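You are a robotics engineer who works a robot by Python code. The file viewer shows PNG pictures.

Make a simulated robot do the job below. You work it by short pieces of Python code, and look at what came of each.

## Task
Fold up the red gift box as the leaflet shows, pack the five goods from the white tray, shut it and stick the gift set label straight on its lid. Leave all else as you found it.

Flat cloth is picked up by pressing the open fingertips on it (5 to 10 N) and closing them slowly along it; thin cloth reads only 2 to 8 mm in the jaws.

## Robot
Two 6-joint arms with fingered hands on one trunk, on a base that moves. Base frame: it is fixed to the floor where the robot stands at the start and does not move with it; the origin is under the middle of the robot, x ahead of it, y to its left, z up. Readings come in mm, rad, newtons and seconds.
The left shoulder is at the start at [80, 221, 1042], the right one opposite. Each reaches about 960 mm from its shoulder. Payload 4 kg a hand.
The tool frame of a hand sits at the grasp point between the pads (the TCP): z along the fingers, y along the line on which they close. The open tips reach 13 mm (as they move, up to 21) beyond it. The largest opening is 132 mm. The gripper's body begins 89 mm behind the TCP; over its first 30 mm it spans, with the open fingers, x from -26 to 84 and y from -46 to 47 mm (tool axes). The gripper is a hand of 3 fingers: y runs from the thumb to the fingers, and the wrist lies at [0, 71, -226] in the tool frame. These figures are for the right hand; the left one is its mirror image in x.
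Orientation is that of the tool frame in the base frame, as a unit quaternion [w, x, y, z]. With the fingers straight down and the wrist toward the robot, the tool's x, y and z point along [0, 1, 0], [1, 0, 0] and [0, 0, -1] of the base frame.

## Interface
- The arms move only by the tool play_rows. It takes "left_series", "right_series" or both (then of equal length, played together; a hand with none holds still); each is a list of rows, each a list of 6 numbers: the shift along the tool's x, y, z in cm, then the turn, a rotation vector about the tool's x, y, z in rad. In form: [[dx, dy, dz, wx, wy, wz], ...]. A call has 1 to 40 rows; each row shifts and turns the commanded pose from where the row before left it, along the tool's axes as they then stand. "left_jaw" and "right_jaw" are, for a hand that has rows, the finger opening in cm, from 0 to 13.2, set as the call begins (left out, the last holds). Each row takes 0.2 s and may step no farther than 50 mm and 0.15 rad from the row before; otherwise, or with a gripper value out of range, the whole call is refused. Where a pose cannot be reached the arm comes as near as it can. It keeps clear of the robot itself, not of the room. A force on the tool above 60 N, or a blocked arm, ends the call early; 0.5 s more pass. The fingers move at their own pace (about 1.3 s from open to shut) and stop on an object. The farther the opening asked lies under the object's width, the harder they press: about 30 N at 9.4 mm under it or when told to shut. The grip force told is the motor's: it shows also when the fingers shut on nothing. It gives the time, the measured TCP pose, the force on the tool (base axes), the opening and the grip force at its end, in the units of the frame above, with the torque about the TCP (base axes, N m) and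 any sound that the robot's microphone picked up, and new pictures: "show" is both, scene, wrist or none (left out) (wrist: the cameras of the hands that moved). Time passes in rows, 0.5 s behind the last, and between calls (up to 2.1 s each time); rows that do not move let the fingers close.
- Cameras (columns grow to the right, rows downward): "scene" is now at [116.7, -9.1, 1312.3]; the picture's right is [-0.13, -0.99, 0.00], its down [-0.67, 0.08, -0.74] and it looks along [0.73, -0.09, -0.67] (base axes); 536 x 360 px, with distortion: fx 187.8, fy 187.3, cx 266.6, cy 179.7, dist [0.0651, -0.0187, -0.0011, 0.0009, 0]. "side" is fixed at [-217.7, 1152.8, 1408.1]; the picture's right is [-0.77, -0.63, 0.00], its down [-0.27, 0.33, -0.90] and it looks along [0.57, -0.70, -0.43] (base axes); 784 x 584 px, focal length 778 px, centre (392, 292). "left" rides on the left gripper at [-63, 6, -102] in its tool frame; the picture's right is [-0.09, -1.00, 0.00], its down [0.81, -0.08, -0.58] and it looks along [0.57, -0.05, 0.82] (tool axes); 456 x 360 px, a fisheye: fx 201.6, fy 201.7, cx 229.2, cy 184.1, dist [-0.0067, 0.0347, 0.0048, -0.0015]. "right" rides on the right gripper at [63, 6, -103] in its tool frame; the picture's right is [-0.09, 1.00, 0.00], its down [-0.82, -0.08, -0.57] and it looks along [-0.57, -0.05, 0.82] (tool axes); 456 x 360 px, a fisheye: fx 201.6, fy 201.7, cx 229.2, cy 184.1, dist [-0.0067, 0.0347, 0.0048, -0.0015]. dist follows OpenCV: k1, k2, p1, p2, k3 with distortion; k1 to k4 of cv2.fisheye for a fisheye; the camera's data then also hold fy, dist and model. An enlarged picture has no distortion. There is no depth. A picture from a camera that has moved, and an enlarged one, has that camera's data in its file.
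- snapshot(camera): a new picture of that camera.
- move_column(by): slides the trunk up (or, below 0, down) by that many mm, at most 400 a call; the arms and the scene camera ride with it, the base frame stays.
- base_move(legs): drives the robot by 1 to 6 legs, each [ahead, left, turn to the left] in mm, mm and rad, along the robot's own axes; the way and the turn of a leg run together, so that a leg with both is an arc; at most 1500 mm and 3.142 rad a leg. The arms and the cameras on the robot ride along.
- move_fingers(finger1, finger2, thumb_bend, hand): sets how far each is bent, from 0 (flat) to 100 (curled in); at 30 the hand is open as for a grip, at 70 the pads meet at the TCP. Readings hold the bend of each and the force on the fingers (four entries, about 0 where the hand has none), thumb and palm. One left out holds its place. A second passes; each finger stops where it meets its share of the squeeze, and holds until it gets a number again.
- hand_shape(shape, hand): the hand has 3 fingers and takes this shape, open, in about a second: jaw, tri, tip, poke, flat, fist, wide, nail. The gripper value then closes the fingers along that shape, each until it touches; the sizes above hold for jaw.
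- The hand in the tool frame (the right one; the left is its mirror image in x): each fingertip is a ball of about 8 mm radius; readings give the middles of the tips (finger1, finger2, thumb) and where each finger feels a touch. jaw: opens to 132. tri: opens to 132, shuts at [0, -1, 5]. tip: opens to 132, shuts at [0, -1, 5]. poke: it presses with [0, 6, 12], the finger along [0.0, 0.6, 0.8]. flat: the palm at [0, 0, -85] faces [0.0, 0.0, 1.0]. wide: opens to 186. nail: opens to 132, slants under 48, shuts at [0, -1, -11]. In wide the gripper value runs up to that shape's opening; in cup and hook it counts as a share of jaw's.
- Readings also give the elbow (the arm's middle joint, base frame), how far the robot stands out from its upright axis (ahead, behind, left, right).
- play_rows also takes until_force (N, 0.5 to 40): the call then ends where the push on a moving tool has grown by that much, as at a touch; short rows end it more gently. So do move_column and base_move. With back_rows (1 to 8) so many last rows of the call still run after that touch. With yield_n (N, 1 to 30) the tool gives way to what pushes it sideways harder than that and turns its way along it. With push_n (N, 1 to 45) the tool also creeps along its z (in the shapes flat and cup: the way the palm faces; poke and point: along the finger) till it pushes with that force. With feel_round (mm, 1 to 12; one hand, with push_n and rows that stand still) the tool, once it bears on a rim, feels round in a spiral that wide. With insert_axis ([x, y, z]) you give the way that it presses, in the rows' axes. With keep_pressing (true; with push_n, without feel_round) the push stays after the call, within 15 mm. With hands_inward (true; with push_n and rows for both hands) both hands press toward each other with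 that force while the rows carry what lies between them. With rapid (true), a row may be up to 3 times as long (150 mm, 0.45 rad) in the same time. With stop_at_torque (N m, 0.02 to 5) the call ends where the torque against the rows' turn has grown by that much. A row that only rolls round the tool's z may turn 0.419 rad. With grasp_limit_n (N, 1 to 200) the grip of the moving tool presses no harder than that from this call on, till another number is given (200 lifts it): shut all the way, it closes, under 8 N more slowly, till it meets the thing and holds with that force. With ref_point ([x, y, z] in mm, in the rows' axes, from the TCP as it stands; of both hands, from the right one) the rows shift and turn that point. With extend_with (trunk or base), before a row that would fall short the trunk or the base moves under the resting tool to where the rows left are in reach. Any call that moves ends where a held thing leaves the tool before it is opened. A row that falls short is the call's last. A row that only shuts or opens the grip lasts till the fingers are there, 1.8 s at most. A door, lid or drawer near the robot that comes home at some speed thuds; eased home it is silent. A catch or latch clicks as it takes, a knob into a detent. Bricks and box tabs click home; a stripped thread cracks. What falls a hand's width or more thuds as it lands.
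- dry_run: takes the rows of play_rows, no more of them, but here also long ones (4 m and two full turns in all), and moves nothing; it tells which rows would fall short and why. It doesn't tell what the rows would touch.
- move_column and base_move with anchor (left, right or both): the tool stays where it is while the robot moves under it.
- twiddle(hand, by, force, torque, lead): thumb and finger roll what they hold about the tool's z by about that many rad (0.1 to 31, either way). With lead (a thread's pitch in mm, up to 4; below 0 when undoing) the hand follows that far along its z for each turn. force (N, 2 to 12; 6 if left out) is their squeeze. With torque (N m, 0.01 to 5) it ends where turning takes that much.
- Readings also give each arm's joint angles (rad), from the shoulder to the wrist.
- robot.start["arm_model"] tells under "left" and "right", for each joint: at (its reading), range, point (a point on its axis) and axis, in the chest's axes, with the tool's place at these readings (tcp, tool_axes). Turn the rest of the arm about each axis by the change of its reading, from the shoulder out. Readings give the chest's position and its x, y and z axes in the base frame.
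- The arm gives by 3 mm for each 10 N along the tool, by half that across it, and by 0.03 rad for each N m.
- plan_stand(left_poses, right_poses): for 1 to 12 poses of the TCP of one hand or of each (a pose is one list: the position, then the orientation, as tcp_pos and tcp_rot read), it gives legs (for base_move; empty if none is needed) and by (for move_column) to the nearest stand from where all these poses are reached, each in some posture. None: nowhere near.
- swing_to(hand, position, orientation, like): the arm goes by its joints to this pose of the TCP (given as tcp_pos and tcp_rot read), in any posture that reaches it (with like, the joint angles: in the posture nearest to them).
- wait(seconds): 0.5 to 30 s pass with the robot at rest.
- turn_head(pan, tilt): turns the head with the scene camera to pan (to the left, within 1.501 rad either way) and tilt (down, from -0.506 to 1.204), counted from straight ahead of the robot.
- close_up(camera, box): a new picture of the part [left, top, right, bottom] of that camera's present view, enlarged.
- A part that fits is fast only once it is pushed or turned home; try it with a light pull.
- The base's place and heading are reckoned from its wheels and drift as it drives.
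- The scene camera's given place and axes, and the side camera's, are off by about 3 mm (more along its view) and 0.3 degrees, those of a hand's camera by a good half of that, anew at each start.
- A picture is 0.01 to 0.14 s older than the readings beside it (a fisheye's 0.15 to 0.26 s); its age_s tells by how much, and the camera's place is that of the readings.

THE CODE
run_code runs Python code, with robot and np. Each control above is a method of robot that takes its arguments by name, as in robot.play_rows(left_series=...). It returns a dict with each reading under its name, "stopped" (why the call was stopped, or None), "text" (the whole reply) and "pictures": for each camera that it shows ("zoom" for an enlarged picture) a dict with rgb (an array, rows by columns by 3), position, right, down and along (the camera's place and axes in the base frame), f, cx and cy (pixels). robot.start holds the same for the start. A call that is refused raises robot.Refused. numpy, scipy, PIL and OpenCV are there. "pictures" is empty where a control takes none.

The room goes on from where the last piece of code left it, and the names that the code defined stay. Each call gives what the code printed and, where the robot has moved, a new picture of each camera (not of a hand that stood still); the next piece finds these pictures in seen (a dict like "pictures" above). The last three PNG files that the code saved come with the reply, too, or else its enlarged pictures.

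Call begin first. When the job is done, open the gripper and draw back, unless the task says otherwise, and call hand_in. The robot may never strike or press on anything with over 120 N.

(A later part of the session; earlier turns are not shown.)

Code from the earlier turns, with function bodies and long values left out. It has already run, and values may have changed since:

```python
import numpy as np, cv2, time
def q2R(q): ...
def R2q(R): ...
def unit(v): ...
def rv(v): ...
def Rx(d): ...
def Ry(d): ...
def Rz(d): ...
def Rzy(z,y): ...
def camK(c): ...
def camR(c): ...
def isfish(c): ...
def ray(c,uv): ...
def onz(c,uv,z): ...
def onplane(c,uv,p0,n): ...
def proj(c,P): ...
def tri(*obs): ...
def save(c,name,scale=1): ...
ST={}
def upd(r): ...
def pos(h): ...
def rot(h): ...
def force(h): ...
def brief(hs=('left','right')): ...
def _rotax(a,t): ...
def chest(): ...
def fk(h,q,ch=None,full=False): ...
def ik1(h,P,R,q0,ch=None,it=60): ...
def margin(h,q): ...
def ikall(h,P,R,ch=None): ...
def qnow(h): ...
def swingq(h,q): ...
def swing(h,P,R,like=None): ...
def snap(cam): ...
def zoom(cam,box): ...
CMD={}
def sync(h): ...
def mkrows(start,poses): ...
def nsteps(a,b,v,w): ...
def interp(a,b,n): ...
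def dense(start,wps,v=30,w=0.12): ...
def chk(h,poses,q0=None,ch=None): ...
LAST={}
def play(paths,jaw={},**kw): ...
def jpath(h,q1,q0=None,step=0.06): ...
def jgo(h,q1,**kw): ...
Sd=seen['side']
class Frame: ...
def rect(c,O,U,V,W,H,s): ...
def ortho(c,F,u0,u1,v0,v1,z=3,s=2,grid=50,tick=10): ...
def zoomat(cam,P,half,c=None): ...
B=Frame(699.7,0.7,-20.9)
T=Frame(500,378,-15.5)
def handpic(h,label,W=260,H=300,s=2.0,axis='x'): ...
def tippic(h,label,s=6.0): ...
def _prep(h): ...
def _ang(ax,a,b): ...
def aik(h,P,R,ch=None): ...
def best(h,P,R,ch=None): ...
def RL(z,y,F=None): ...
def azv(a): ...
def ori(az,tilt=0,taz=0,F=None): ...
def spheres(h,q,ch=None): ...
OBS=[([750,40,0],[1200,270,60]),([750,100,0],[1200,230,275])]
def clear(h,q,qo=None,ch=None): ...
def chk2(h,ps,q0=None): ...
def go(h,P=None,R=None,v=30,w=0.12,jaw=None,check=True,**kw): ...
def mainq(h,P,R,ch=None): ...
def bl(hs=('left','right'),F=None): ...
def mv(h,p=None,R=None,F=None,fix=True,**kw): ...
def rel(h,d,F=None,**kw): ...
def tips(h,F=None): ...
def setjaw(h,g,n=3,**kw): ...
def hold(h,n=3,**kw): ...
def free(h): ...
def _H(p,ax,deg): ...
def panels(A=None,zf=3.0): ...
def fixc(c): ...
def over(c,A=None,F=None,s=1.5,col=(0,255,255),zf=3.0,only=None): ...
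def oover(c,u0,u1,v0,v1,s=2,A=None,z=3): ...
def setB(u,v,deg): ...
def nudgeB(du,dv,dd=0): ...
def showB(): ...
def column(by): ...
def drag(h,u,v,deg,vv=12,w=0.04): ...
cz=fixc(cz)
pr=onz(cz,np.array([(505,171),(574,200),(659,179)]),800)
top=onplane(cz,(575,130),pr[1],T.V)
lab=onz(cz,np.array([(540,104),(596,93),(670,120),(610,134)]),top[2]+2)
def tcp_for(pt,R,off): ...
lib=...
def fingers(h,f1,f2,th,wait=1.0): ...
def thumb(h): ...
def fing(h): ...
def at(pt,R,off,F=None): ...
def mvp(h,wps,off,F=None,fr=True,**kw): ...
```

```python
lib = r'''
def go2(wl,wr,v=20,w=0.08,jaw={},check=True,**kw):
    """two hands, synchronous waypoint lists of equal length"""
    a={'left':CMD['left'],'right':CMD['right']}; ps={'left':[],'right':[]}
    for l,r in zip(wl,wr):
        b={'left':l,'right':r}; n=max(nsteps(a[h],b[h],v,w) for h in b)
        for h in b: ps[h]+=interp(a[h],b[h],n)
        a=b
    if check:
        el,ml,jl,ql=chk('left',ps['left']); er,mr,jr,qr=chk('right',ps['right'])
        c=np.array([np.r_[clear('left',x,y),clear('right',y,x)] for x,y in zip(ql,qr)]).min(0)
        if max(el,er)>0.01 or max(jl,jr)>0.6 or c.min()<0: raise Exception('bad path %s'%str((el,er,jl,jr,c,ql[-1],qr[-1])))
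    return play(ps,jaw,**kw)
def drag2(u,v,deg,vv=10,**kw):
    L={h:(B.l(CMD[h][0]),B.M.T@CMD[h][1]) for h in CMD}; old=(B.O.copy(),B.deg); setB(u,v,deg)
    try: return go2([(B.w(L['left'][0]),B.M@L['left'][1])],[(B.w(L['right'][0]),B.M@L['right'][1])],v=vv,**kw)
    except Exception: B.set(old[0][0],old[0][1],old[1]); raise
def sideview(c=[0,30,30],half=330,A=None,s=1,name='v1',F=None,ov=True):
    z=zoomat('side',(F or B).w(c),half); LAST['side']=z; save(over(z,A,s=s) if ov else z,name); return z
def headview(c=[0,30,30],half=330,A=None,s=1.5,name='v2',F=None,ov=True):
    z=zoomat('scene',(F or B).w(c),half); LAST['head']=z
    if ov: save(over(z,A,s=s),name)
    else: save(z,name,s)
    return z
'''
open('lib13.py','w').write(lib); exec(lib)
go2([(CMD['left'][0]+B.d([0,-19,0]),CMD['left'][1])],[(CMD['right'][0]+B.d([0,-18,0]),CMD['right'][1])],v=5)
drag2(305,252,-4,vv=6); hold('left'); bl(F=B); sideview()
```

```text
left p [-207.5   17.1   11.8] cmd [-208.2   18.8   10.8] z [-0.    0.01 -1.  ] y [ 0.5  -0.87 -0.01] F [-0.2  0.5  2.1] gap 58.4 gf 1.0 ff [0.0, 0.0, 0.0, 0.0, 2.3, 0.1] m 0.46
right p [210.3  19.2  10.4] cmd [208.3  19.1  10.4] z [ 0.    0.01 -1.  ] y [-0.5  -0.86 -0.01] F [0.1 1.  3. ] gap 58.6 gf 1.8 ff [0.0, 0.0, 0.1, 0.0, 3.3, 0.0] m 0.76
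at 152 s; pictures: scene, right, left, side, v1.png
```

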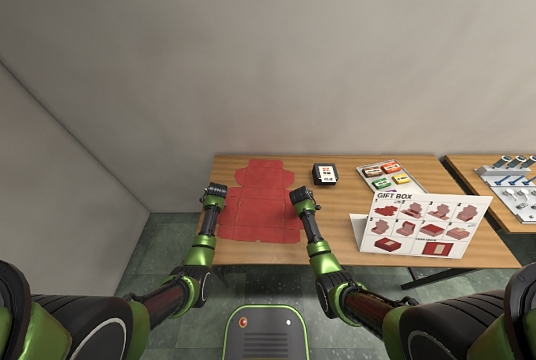

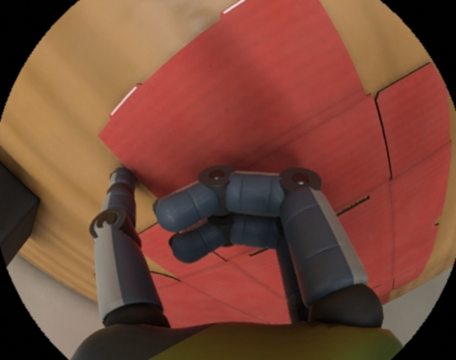

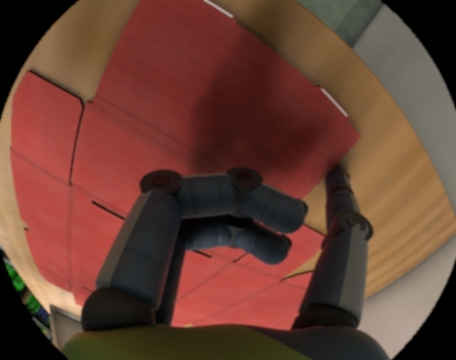

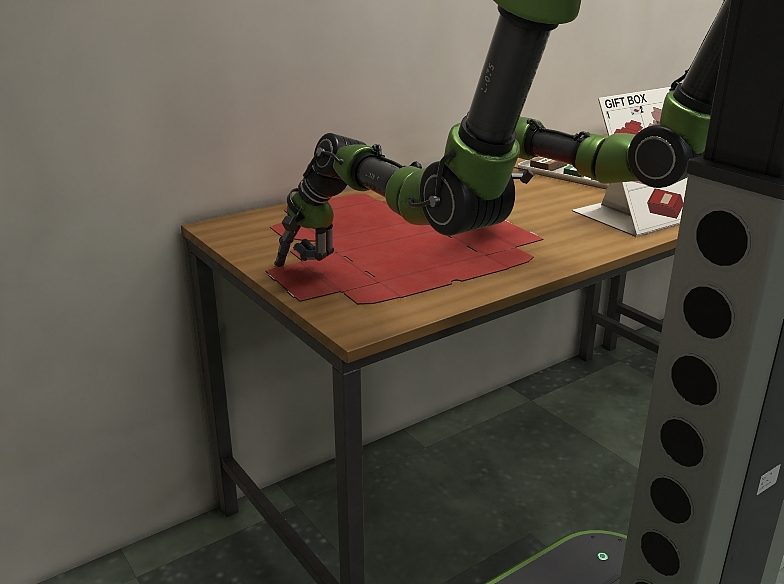

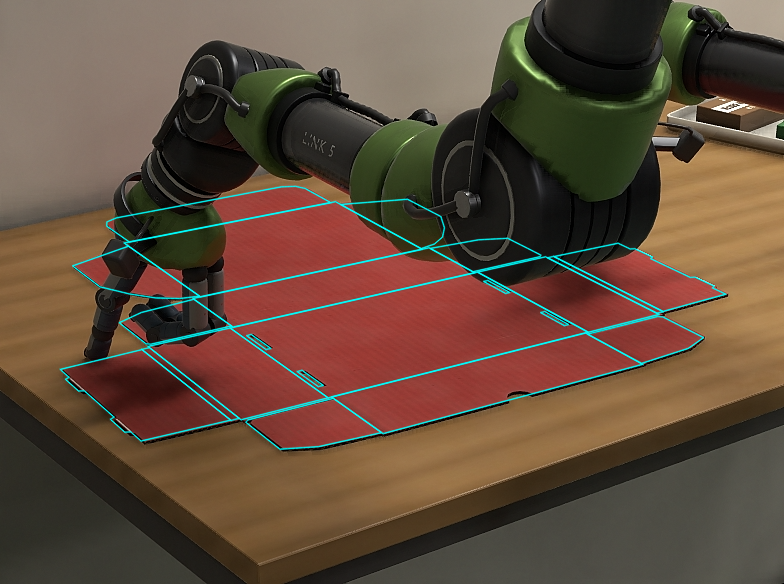

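```python
drag2(315,102,0,vv=8); hold('left'); bl(F=B)
go2([(CMD['left'][0]+B.d([0,6,0]),CMD['left'][1]),(CMD['left'][0]+B.d([0,6,120]),CMD['left'][1])],[(CMD['right'][0]+B.d([0,6,0]),CMD['right'][1]),(CMD['right'][0]+B.d([0,6,120]),CMD['right'][1])])
sideview(); z=headview([0,100,0],420)
```

```text
left p [-208.2   19.1   11.5] cmd [-208.2   18.8   10.8] z [-0.    0.01 -1.  ] y [ 0.49 -0.87 -0.01] F [0.1 1.1 3. ] gap 58.4 gf 1.8 ff [0.1, 0.0, 0.0, 0.0, 3.1, 0.0] m 0.56
right p [209.8  19.3  11. ] cmd [208.3  19.1  10.4] z [ 0.  0. -1.] y [-0.5  -0.87 -0.  ] F [0.2 1.1 3.3] gap 58.6 gf 1.4 ff [0.0, 0.1, 0.1, 0.0, 3.5, 0.1] m 0.69
at 159 s; pictures: scene, right, left, side, v1.png, v2.png
```

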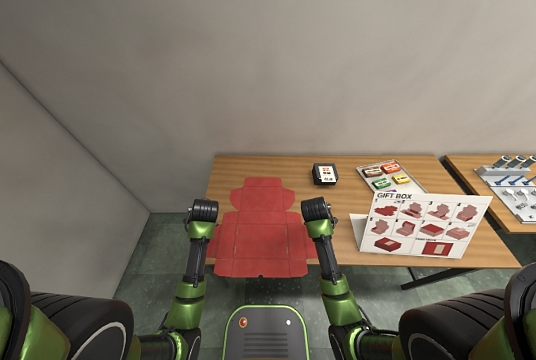

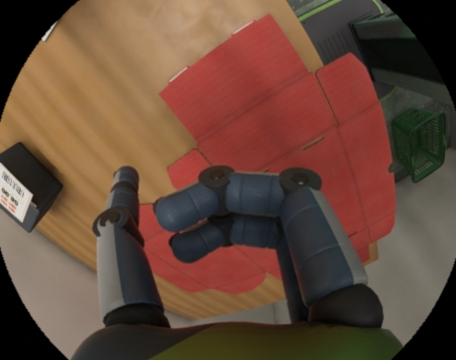

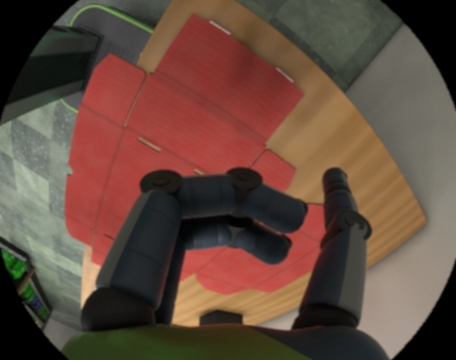

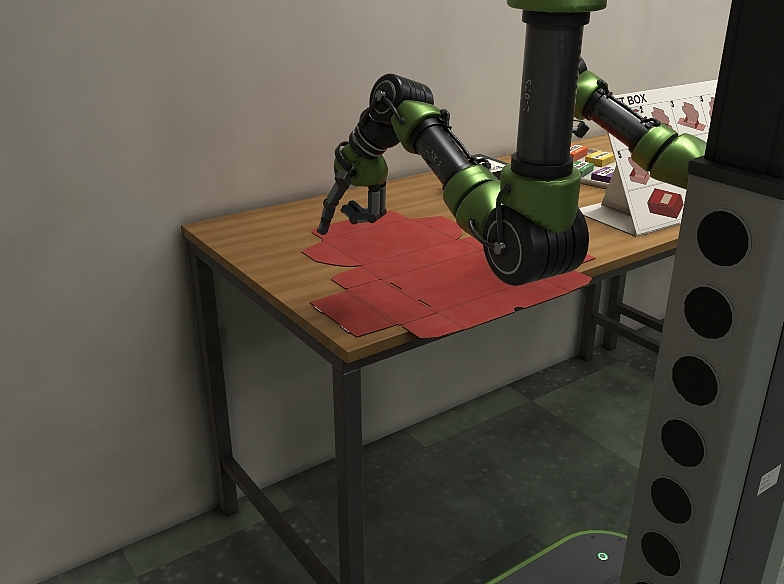

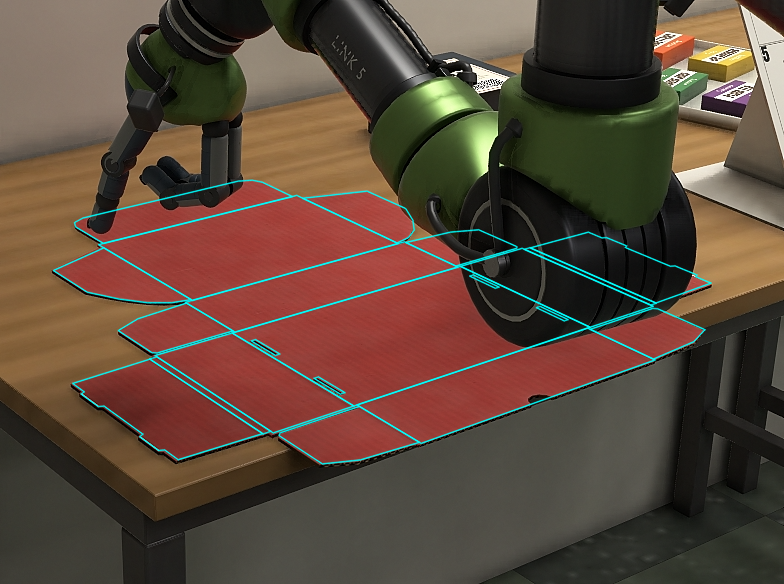

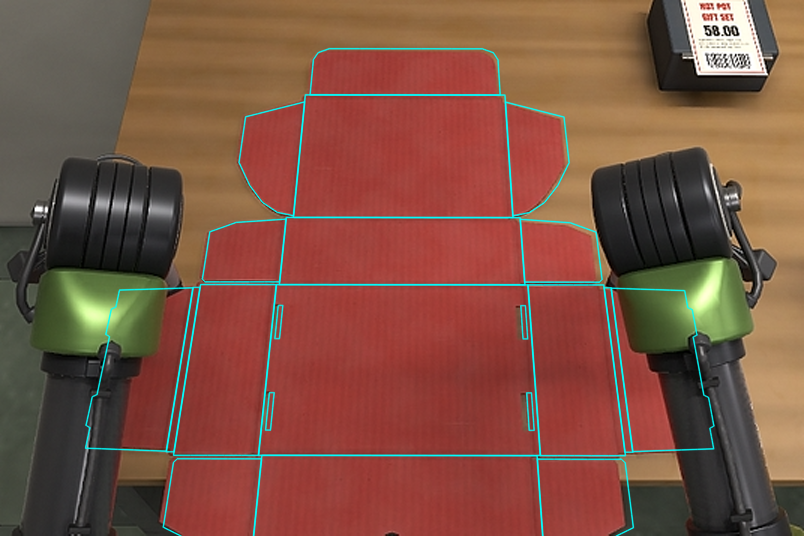

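```python
r=upd(robot.base_move(legs=[[-140,0,0]])); sync('left'); sync('right'); print(r['stopped'],ST['robot x, y, heading']); bl(F=B)
z=zoomat('scene',B.w([0,30,0]),400); save(oover(z,-300,300,-180,220,2),'o1')
c=zoom('left',[100,60,400,330]); save(oover(c,-300,100,-180,220,2),'o2')
```

```text
None [-49.2, 181.5, -0.27]
left p [-208.  -122.7  131. ] cmd [-208.  -122.7  131. ] z [-0.    0.01 -1.  ] y [ 0.5  -0.87 -0.01] F [ 0.   0.3 -0.4] gap 57.5 gf 0.1 ff [0.0, 0.1, 0.0, 0.0, 0.0, 0.1] m 0.41
right p [ 207.8 -117.3  133.1] cmd [ 207.8 -117.3  133.1] z [ 0.  0. -1.] y [-0.5  -0.87  0.  ] F [-0.   0.4 -0.5] gap 57.6 gf 0.0 ff [0.1, 0.0, 0.0, 0.1, 0.1, 0.0] m 0.45
at 161 s; pictures: scene, right, left, side, o1.png, o2.png
```

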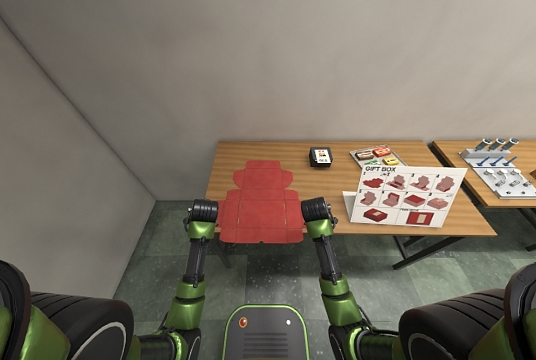

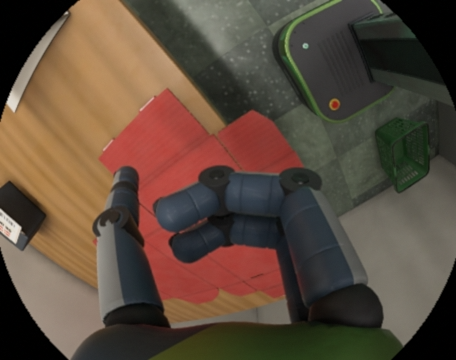

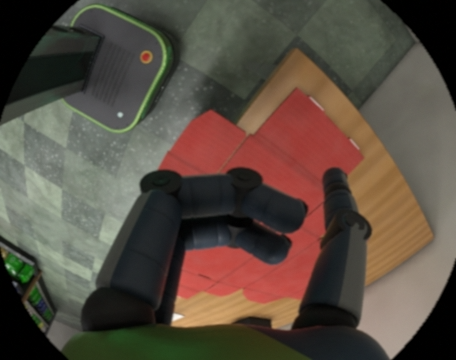

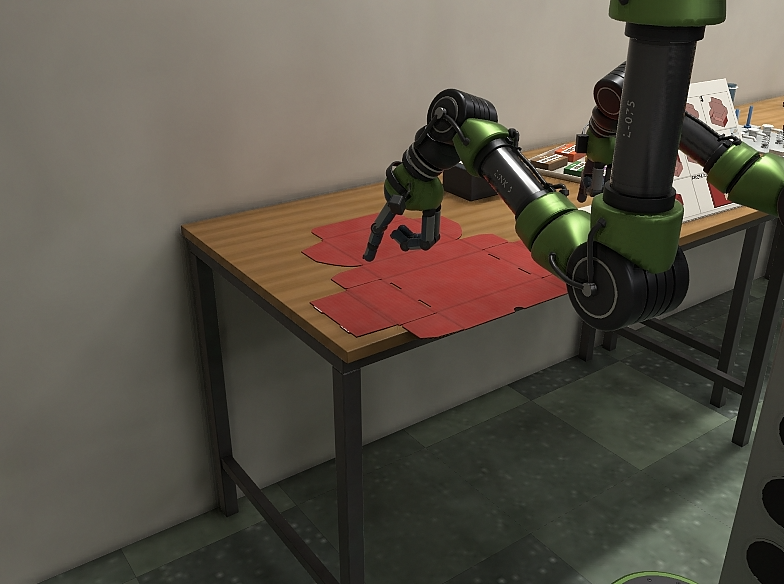

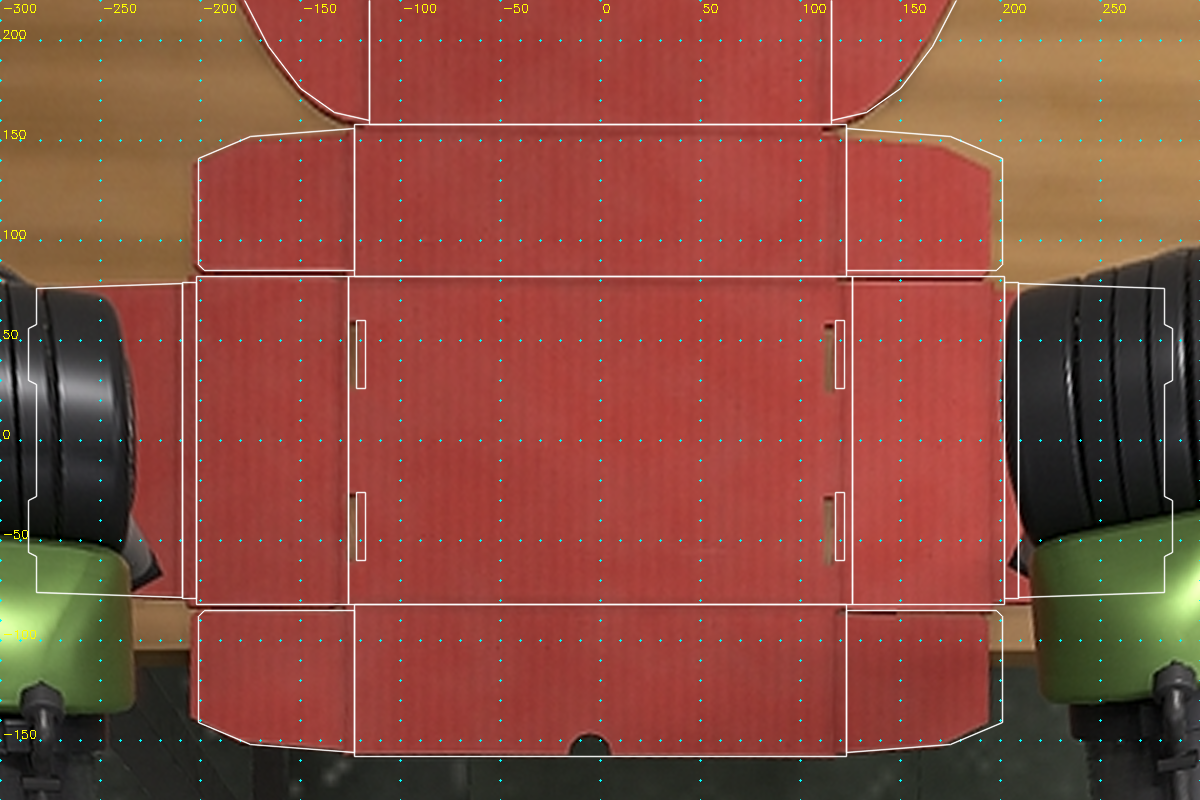

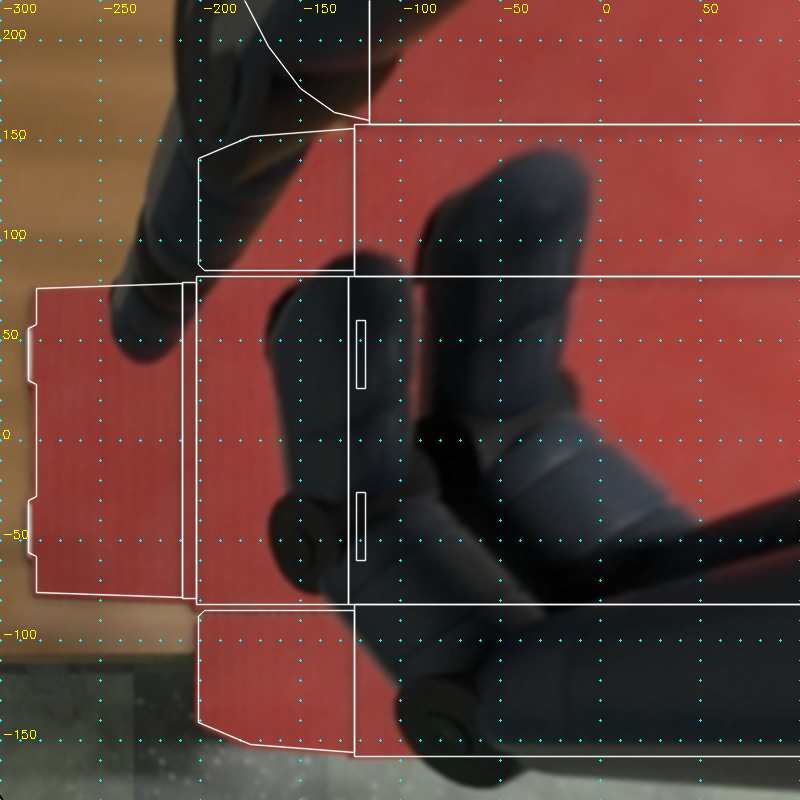

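```python
nudgeB(-2,0)
lib = r'''
def press(h,p,R,N=10,F=None,jaw=None,zs=30):
    """set the hand down on the board at local p and leave it pressing with about N newton"""
    F=F or B
    mv(h,[p[0],p[1],zs],R,F=F,jaw=jaw)
    rel(h,[0,0,-zs+2],v=3,until_force=3)
    for i in range(3):
        hold(h,3); f=ST[h+'_mean force'][2]
        if abs(f-N)<1.5: break
        rel(h,[0,0,-np.clip((N-f)*0.45,-3,5)])
    bl(h,F)
'''
open('lib14.py','w').write(lib); exec(lib)
upd(robot.hand_shape(shape='jaw',hand='left'))
mv('left',[-60,10,110],ori(225),F=B,jaw=50)
press('left',[-60,10],ori(225),N=12)
fingers('right',60,60,10); off=fing('right'); print(ST['right_fingertips'])
Rf=ori(172,30,0)
def arcF(th,r=62,u=75,gap=9): 
    t=np.radians(th); return [u,-82-r*np.cos(t)-gap*np.sin(t),1.5+r*np.sin(t)-gap*np.cos(t)]
w=[([75,-200,90],Rf),([75,-195,-22],Rf),([75,-144,-22],Rf)]
print(mvp('right',w+[(arcF(t),Rf) for t in range(0,140,10)],off,B,dry=True))
mvp('right',w,off,B); print(tips('right',B)); sideview([0,-80,40],220,ov=False)
```

```text
stopped: stopped in row 7 (left hand): the force on the tool changed by as much as was asked; the commanded pose now lies on the row's line, as far along as the tool got
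left p [-58.8  10.2  17.7] cmd [-59.3  11.2  14.2] z [ 0. -0. -1.] y [ 0.71 -0.71  0.  ] F [-0.8 -3.6 13.3] gap 48.5 gf 0.0 ff [4.0, 5.5, 0.1, 0.1, 4.2, 0.0] m 0.68
[[12.0, 25.2, 4.4], [-12.2, 24.2, 4.8], [0.3, -95.2, -7.3]]
{'e': 0.0, 'm': 0.39, 'jump': 0.13, 'arm': 23, 'room': 81, 'q': array([-0.53, -0.1 ,  0.  ,  1.74, -0.95, -0.75, -2.02])}
[[  87.832 -144.672  -23.329]
 [  64.013 -140.676  -21.46 ]
 [  93.2    -45.839   47.191]]
at 177 s; pictures: scene, right, left, side, v1.png
```

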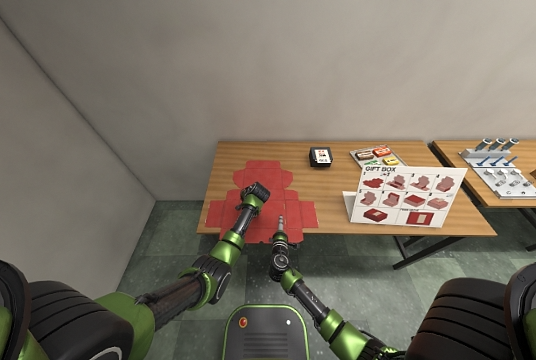

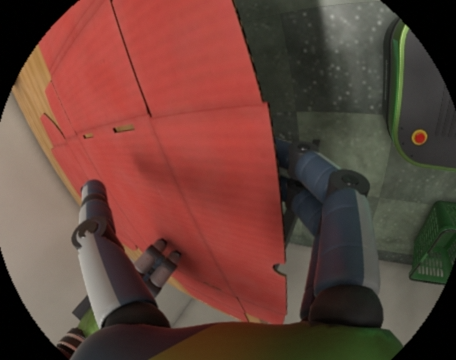

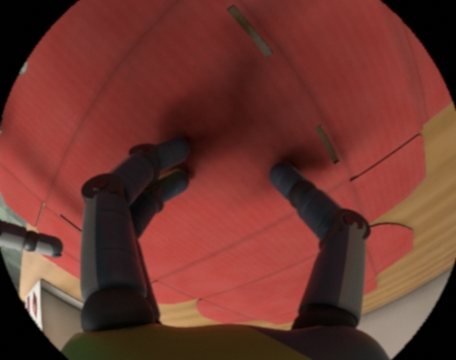

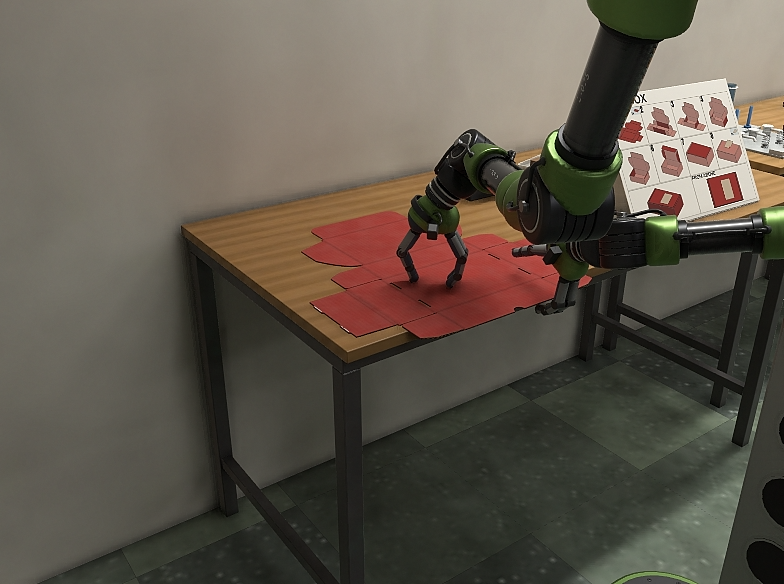

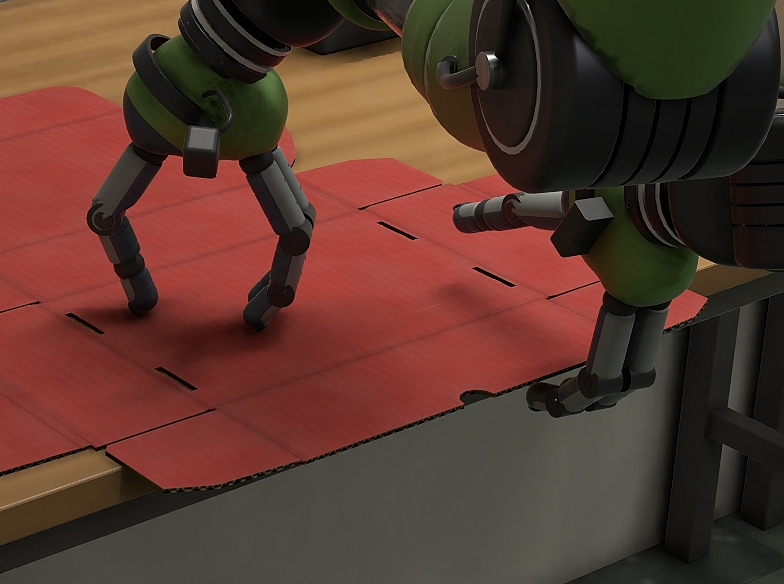

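```python
hold('right',6); f0=np.array(ST['right_mean force'])@B.M; print('f0',f0)
for t in (0,10,20,35,50,70,90):
    mvp('right',[(arcF(t),Rf)],off,B,fr=False,v=8); hold('right',5)
    print(t,(np.array(ST['right_mean force'])@B.M-f0).round(2),ST['right_finger forces'],tips('right',B)[:2].mean(0).round(1),np.round(arcF(t),1),(force('left')@B.M).round(1))
sideview([0,-50,40],220,A=dict(F=90))
```

```text
f0 [-0.177  0.19  -0.1  ]
0 [-0.15 -1.28 -0.77] [0.0, 1.5, 0.0, 0.1, 0.0, 0.0] [  75.9 -143.1   -8.3] [  75.  -144.    -7.5] [-1.3 -1.9 12.4]
10 [ 0.37 -0.93 -2.28] [1.1, 0.4, 0.0, 0.0, 0.0, 0.0] [  75.3 -145.5    1. ] [  75.  -144.6    3.4] [ 0.4  0.4 11.7]
stopped: stopped in row 2 (right hand): the held thing left the tool; the commanded pose is now the measured one
stopped: stopped in row 4 (right hand): the held thing left the tool; the commanded pose is now the measured one
20 [ 0.72 -1.32 -2.49] [1.0, 0.7, 0.0, 0.0, 0.1, 0.0] [  74.6 -147.4   11.8] [  75.  -143.3   14.2] [-1.5  0.5  3.2]
stopped: stopped in row 3 (right hand): the held thing left the tool; the commanded pose is now the measured one
stopped: stopped in row 4 (right hand): the held thing left the tool; the commanded pose is now the measured one
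35 [ 0.56 -1.32 -2.2 ] [0.6, 0.7, 0.0, 0.1, 0.0, 0.0] [  77.  -141.1   22.3] [  75.  -137.9   29.7] [-0.2  1.1  1.3]
stopped: stopped in row 3 (right hand): the held thing left the tool; the commanded pose is now the measured one
stopped: stopped in row 4 (right hand): the held thing left the tool; the commanded pose is now the measured one
50 [ 0.77 -1.91 -2.17] [0.3, 1.6, 0.0, 0.0, 0.0, 0.1] [  74.8 -134.9   35.7] [  75.  -128.7   43.2] [-0.5  1.   2.2]
stopped: stopped in row 4 (right hand): the held thing left the tool; the commanded pose is now the measured one
stopped: stopped in row 2 (right hand): the held thing left the tool; the commanded pose is now the measured one
70 [ 0.25  0.31 -2.24] [0.0, 3.2, 0.1, 0.1, 0.0, 0.0] [  76.4 -118.1   44.2] [  75.  -111.7   56.7] [0.8 0.8 4.2]
90 [ 2.39 -2.93 -3.61] [0.8, 3.8, 0.1, 0.0, 0.0, 0.1] [ 78.2 -92.6  62.4] [ 75.  -91.   63.5] [-2.8  3.2  5.4]
at 197 s; pictures: scene, right, left, side, v1.png
```

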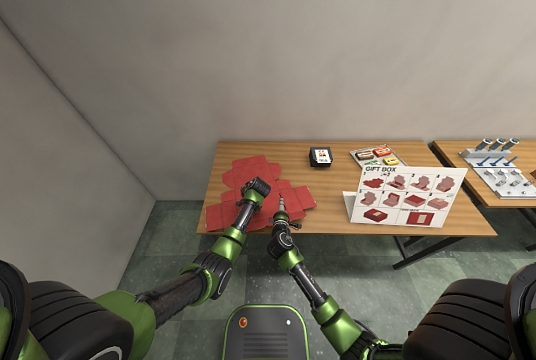

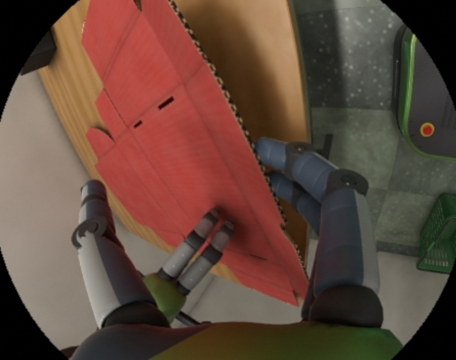

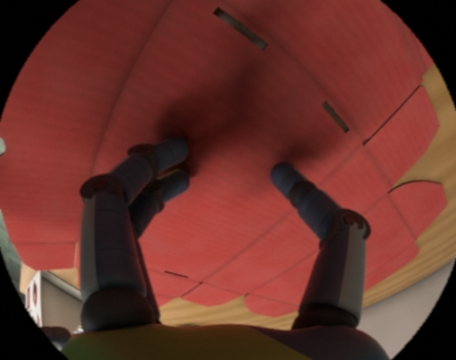

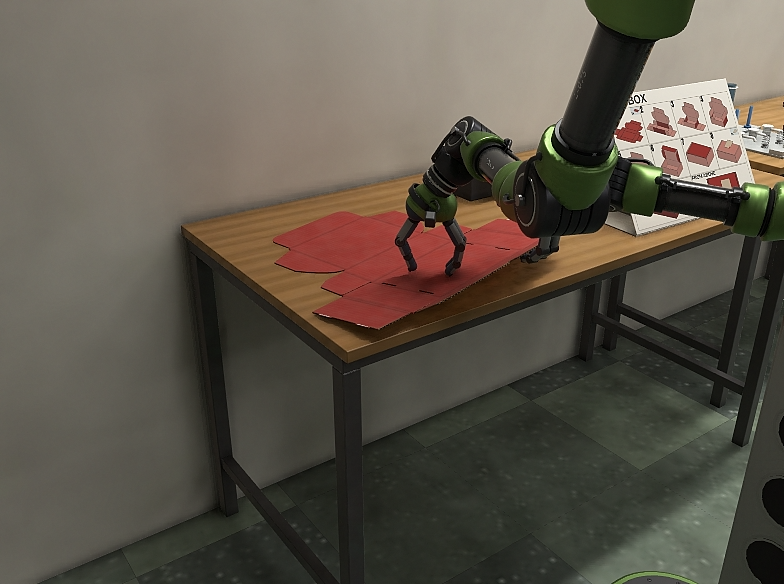

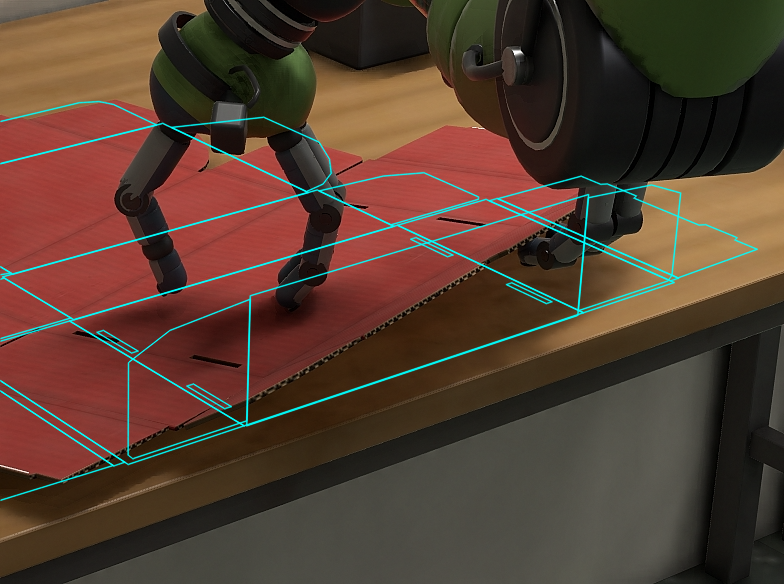

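```python
bl(F=B); print(tips('left',B),tips('right',B)); print(LAST['r']['text'])
headview([0,60,0],400,ov=False); sideview([-50,50,30],330,ov=False)
```

```text
left p [-54.4  21.7  34.9] cmd [-59.3  11.2  14.2] z [ 0.01 -0.01 -1.  ] y [ 0.71 -0.71  0.02] F [-1.8  3.5  6.4] gap 50.8 gf 0.1 ff [6.4, 0.0, 0.0, 0.1, 0.0, 0.1] m 0.65
right p [ 81.  -73.1  78.3] cmd [ 78.5 -72.1  79.7] z [ 0.    0.5  -0.87] y [-0.14 -0.86 -0.49] F [ 2.2 -2.7 -3.7] gap 102.9 gf 2.1 ff [0.8, 3.8, 0.1, 0.0, 0.0, 0.1] m 0.7
[[-39.114 -10.394  30.875]
 [-22.376   6.952  30.579]
 [-79.207  45.258  29.453]] [[ 90.555 -91.7    62.753]
 [ 65.859 -93.586  62.069]
 [ 94.162   5.014 131.666]]
t: 196.8
left_tcp_pos: [550.1, 95.7, 834.9]
left_tcp_rot: [0.008, 0.864, -0.503, -0.002]
left_wrist_force: [3.8, 1.8, 5.4]
left_mean force: [3.84, 0.82, 6.41]
left_torque: [-0.01, 0.17, -0.01]
left_finger_gap: 50.8
left_finger_force: 0.1
left_shape: jaw
left_bend: [54.0, 55.0, 55.0]
left_finger forces: [6.4, 0.0, 0.0, 0.1, 0.0, 0.1]
left_fingertips: [[-12.0, 33.4, 4.5], [12.1, 33.0, 4.9], [-0.9, -34.3, 4.9]]
left_touch: [[-15.1, 34.2, 14.0], -, -]
left_joint angles: [-0.386, 0.349, 0.0, 1.272, -0.635, -1.36, -1.916]
left_elbow: [216.5, 276.5, 1081.6]
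right_tcp_pos: [422.6, -9.4, 878.3]
right_tcp_rot: [0.169, -0.531, 0.807, -0.195]
right_wrist_force: [-3.0, -1.2, -3.5]
right_mean force: [-3.23, -1.4, -3.71]
right_torque: [-0.08, -0.04, 0.08]
right_finger_gap: 102.9
right_finger_force: 2.1
right_shape: fingers
right_bend: [62.0, 58.0, 13.0]
right_finger forces: [0.8, 3.8, 0.1, 0.0, 0.0, 0.1]
right_fingertips: [[12.7, 22.4, 4.2], [-11.5, 27.7, 3.8], [0.3, -95.2, -7.3]]
right_touch: [[8.9, 16.2, 0.8], [-13.0, 23.2, 2.1], -]
right_joint angles: [-0.607, -0.208, 0.0, 1.862, -0.986, -0.819, -1.984]
right_elbow: [-70.5, -64.8, 1049.2]
right joints allow a turn about the tool's z of: [1.222, -0.524]
trunk travel left (down, up): [-675.0, 165.0]
robot x, y, heading: [-49.1, 181.4, -0.27]
stands out: [659.0, 290.0, 314.0, 321.0]
chest position: [-46.1, 180.3, 1423.2]
chest axes: [[0.964, -0.2661, -0.0017], [0.2661, 0.964, 0.0003], [0.0016, -0.0008, 1.0]]
head pan, tilt: [0.0, 0.902]
at 197 s; pictures: v2.png, v1.png
```

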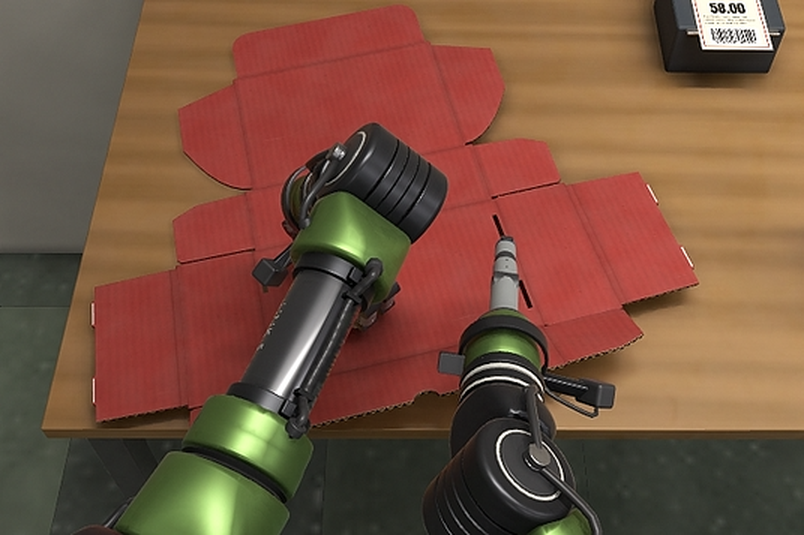

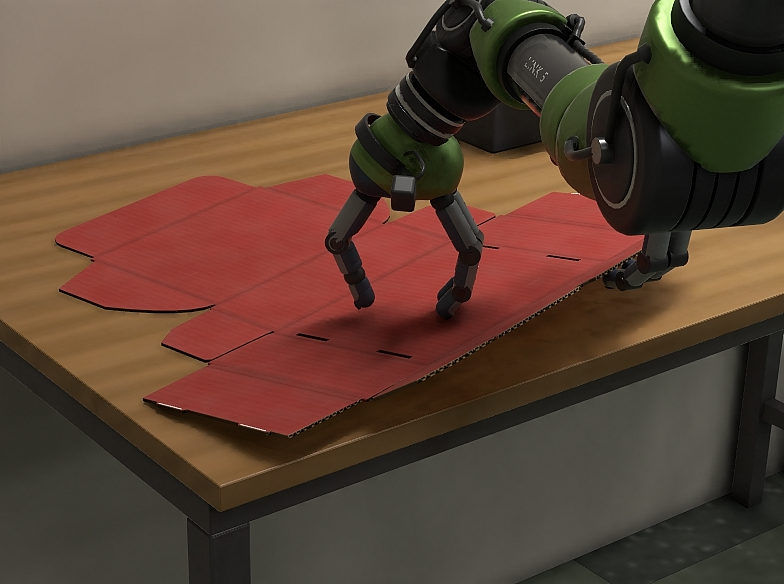

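```python
lib = r'''
def play(paths,jaw={},resume=True,**kw):
    n=max(len(p) for p in paths.values())
    paths={h:list(p)+[p[-1]]*(n-len(p)) for h,p in paths.items()}
    i=0; r=None; tries=0; first=True
    while i<n:
        a={}
        seg={h:p[i:i+40] for h,p in paths.items()}
        m=max(nsteps(CMD[h],seg[h][0],45,0.14) for h in seg)
        if m>1:
            seg={h:(interp(CMD[h],seg[h][0],m)[:-1]+seg[h])[:40] for h in seg}
        for h,p in seg.items():
            a[h+'_series']=mkrows(CMD[h],p)
            if h in jaw and first: a[h+'_jaw']=float(jaw[h])/10
        first=False
        r=upd(robot.play_rows(**a,**kw)); LAST['r']=r
        for l in r['text'].split('\n'):
            if any(w in l.lower() for w in('sound','click','thud','heard','crack','microphone')) or ('short' in l and not r['stopped']): print('  >>',l)
        for h,p in seg.items(): CMD[h]=p[-1]
        if r['stopped']:
            held='held thing' in r['stopped']
            for h in (('left','right') if (held or 'as much as was asked' not in r['stopped']) else paths): sync(h)
            if held and resume and tries<8:
                import re; k=re.search(r'row (\d+)',r['stopped']); k=int(k.group(1)) if k else 1
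                i+=max(0,k-m); tries+=1; print('(resume after held-stop)',end=' ')
                if k>=len(seg[list(seg)[0]]) and i>=n-1 and tries>2: break
                continue
            print('stopped:',r['stopped'][:110]); break
        i+=len(seg[list(seg)[0]])-(m-1)
    return r
'''
open('lib15.py','w').write(lib); exec(lib)
sync('left'); rel('left',[0,0,70]); mv('left',[-170,-30,140],F=B)
print(tips('right',B))
mvp('right',[([78,-95,13],Rf)],off,B,fr=False,v=8); print(tips('right',B)); bl('right',B)
z=zoomat('scene',B.w([0,130,0]),430); save(ortho(z,T,0,650,-50,560,z=4,s=2),'o1'); sideview([0,50,30],330,ov=False)
```

```text
(resume after held-stop) [[ 87.918 -92.12   61.136]
 [ 64.718 -87.848  65.564]
 [ 93.245   5.783 132.021]]
[[ 90.015 -96.312  12.036]
 [ 66.815 -92.041  16.464]
 [ 95.341   1.59   82.921]]
right p [ 81.7 -76.3  29.4] cmd [ 81.5 -76.1  29.2] z [ 0.    0.5  -0.87] y [-0.14 -0.86 -0.5 ] F [-0.5 -0.4 -0.1] gap 106.2 gf 0.5 ff [0.0, 0.3, 0.1, 0.0, 0.1, 0.0] m 0.85
at 202 s; pictures: scene, right, left, side, o1.png, v1.png
```

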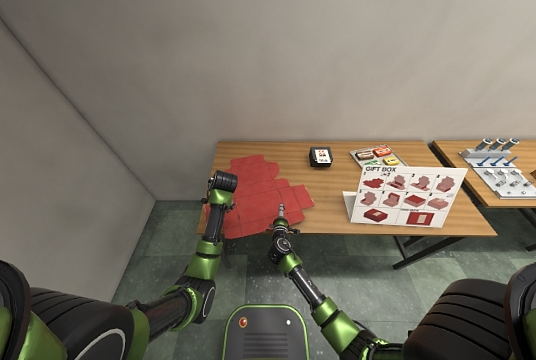

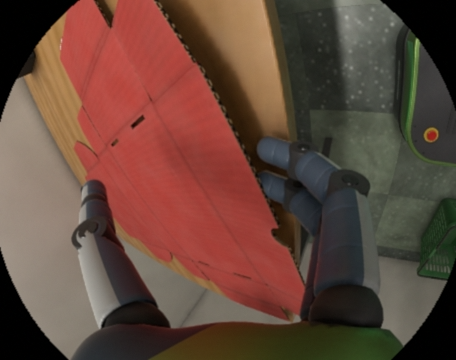

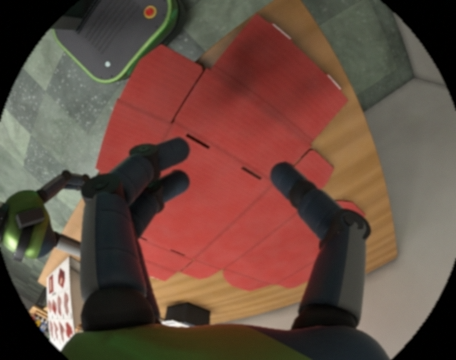

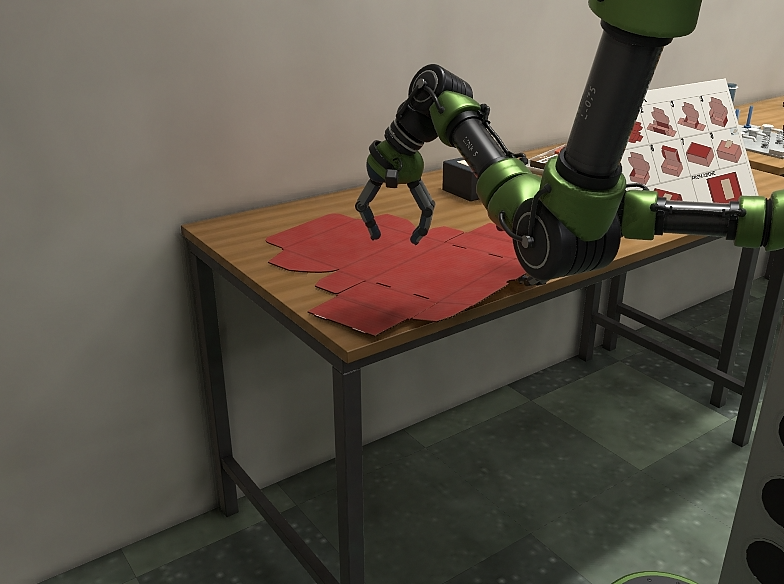

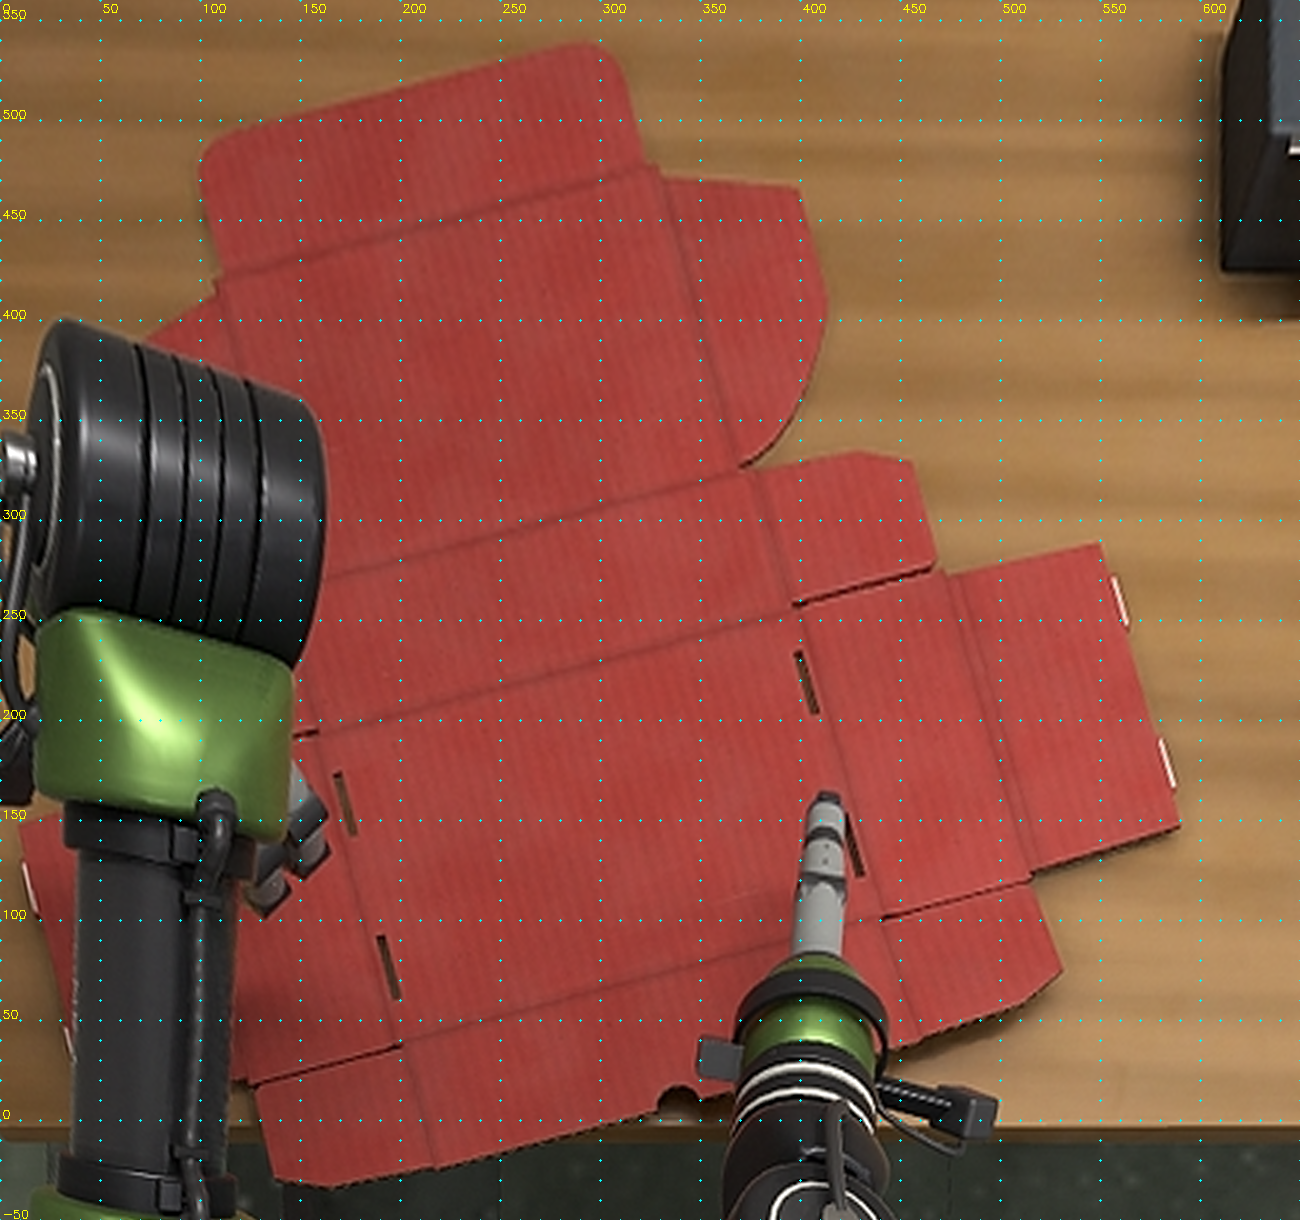

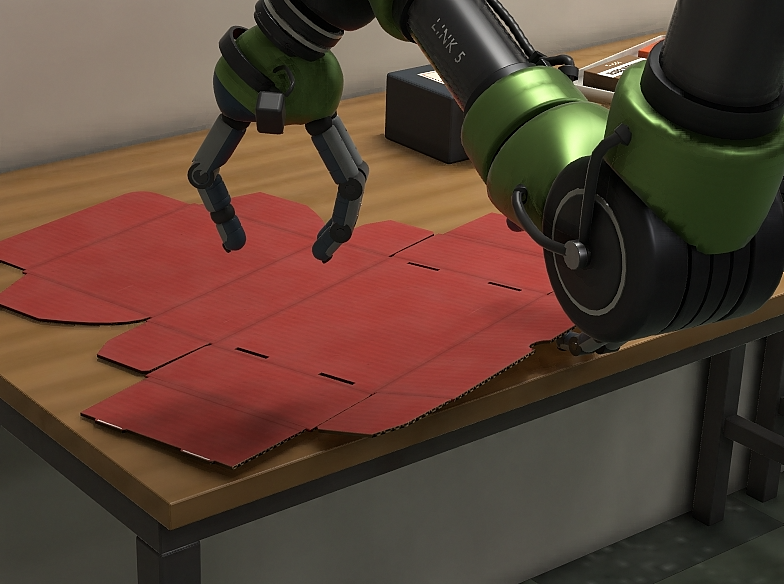

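```python
setB(302,146,14.9); print(tips('right',B))
lib = r'''
def keep(h,N=25,n=8):
    r=play({h:[CMD[h]]*n},push_n=float(N),keep_pressing=True); sync(h); bl(h,B); return r
def down(h,d=30,N=3,v=3):
    return rel(h,[0,0,-d],v=v,until_force=float(N))
'''
open('lib16.py','w').write(lib); exec(lib)
Rf=ori(172,30,0,B); off=fing('right')
p=B.l(CMD['right'][0]+CMD['right'][1]@off); print(p)
mvp('right',[([60,-143,13],Rf)],off,B,fr=False,v=4,w=0.05); print(tips('right',B)); bl('right',B)
mv('left',[-45,0,70],ori(220,F=B),F=B,jaw=60); mv('left',[-45,0,35],F=B); down('left',25,4); bl('left',B)
r=keep('left',25); print([l for l in r['text'].split('\n') if 'push' in l or 'press' in l])
headview([0,30,0],330,A=dict(F=15)); sideview([0,0,30],300,A=dict(F=15))
```

```text
[[  61.539 -161.568   12.036]
 [  40.218 -151.475   16.464]
 [  91.861  -68.327   82.921]]
[  50.798 -156.355   14.076]
[[  72.053 -147.062   11.213]
 [  48.824 -142.835   15.53 ]
 [  76.845  -49.008   81.926]]
right p [  63.6 -127.    28.5] cmd [  63.2 -125.1   28.1] z [ 0.    0.5  -0.87] y [-0.14 -0.86 -0.49] F [ 0.1  0.3 -0.2] gap 106.2 gf 0.3 ff [0.0, 0.6, 0.0, 0.0, 0.0, 0.0] m 0.72
stopped: stopped in row 9 (left hand): the force on the tool changed by as much as was asked; the commanded pose now li
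left p [-43.8   1.5  18.7] cmd [-43.8   1.5  18.7] z [ 0. -0. -1.] y [ 0.64 -0.77  0.  ] F [-0.1 -0.5  2. ] gap 60.1 gf 0.0 ff [1.2, 0.0, 0.0, 0.0, 0.0, 0.0] m 0.61
left p [-45.1   2.8  17.2] cmd [-45.1   2.8  17.2] z [ 0.01 -0.   -1.  ] y [ 0.64 -0.77  0.01] F [-3.2 -2.8 20.2] gap 60.1 gf 0.1 ff [11.8, 4.3, 0.0, 0.0, 8.5, 0.0] m 0.62
['left_still pressing with: 25']
at 211 s; pictures: scene, right, left, side, v2.png, v1.png
```

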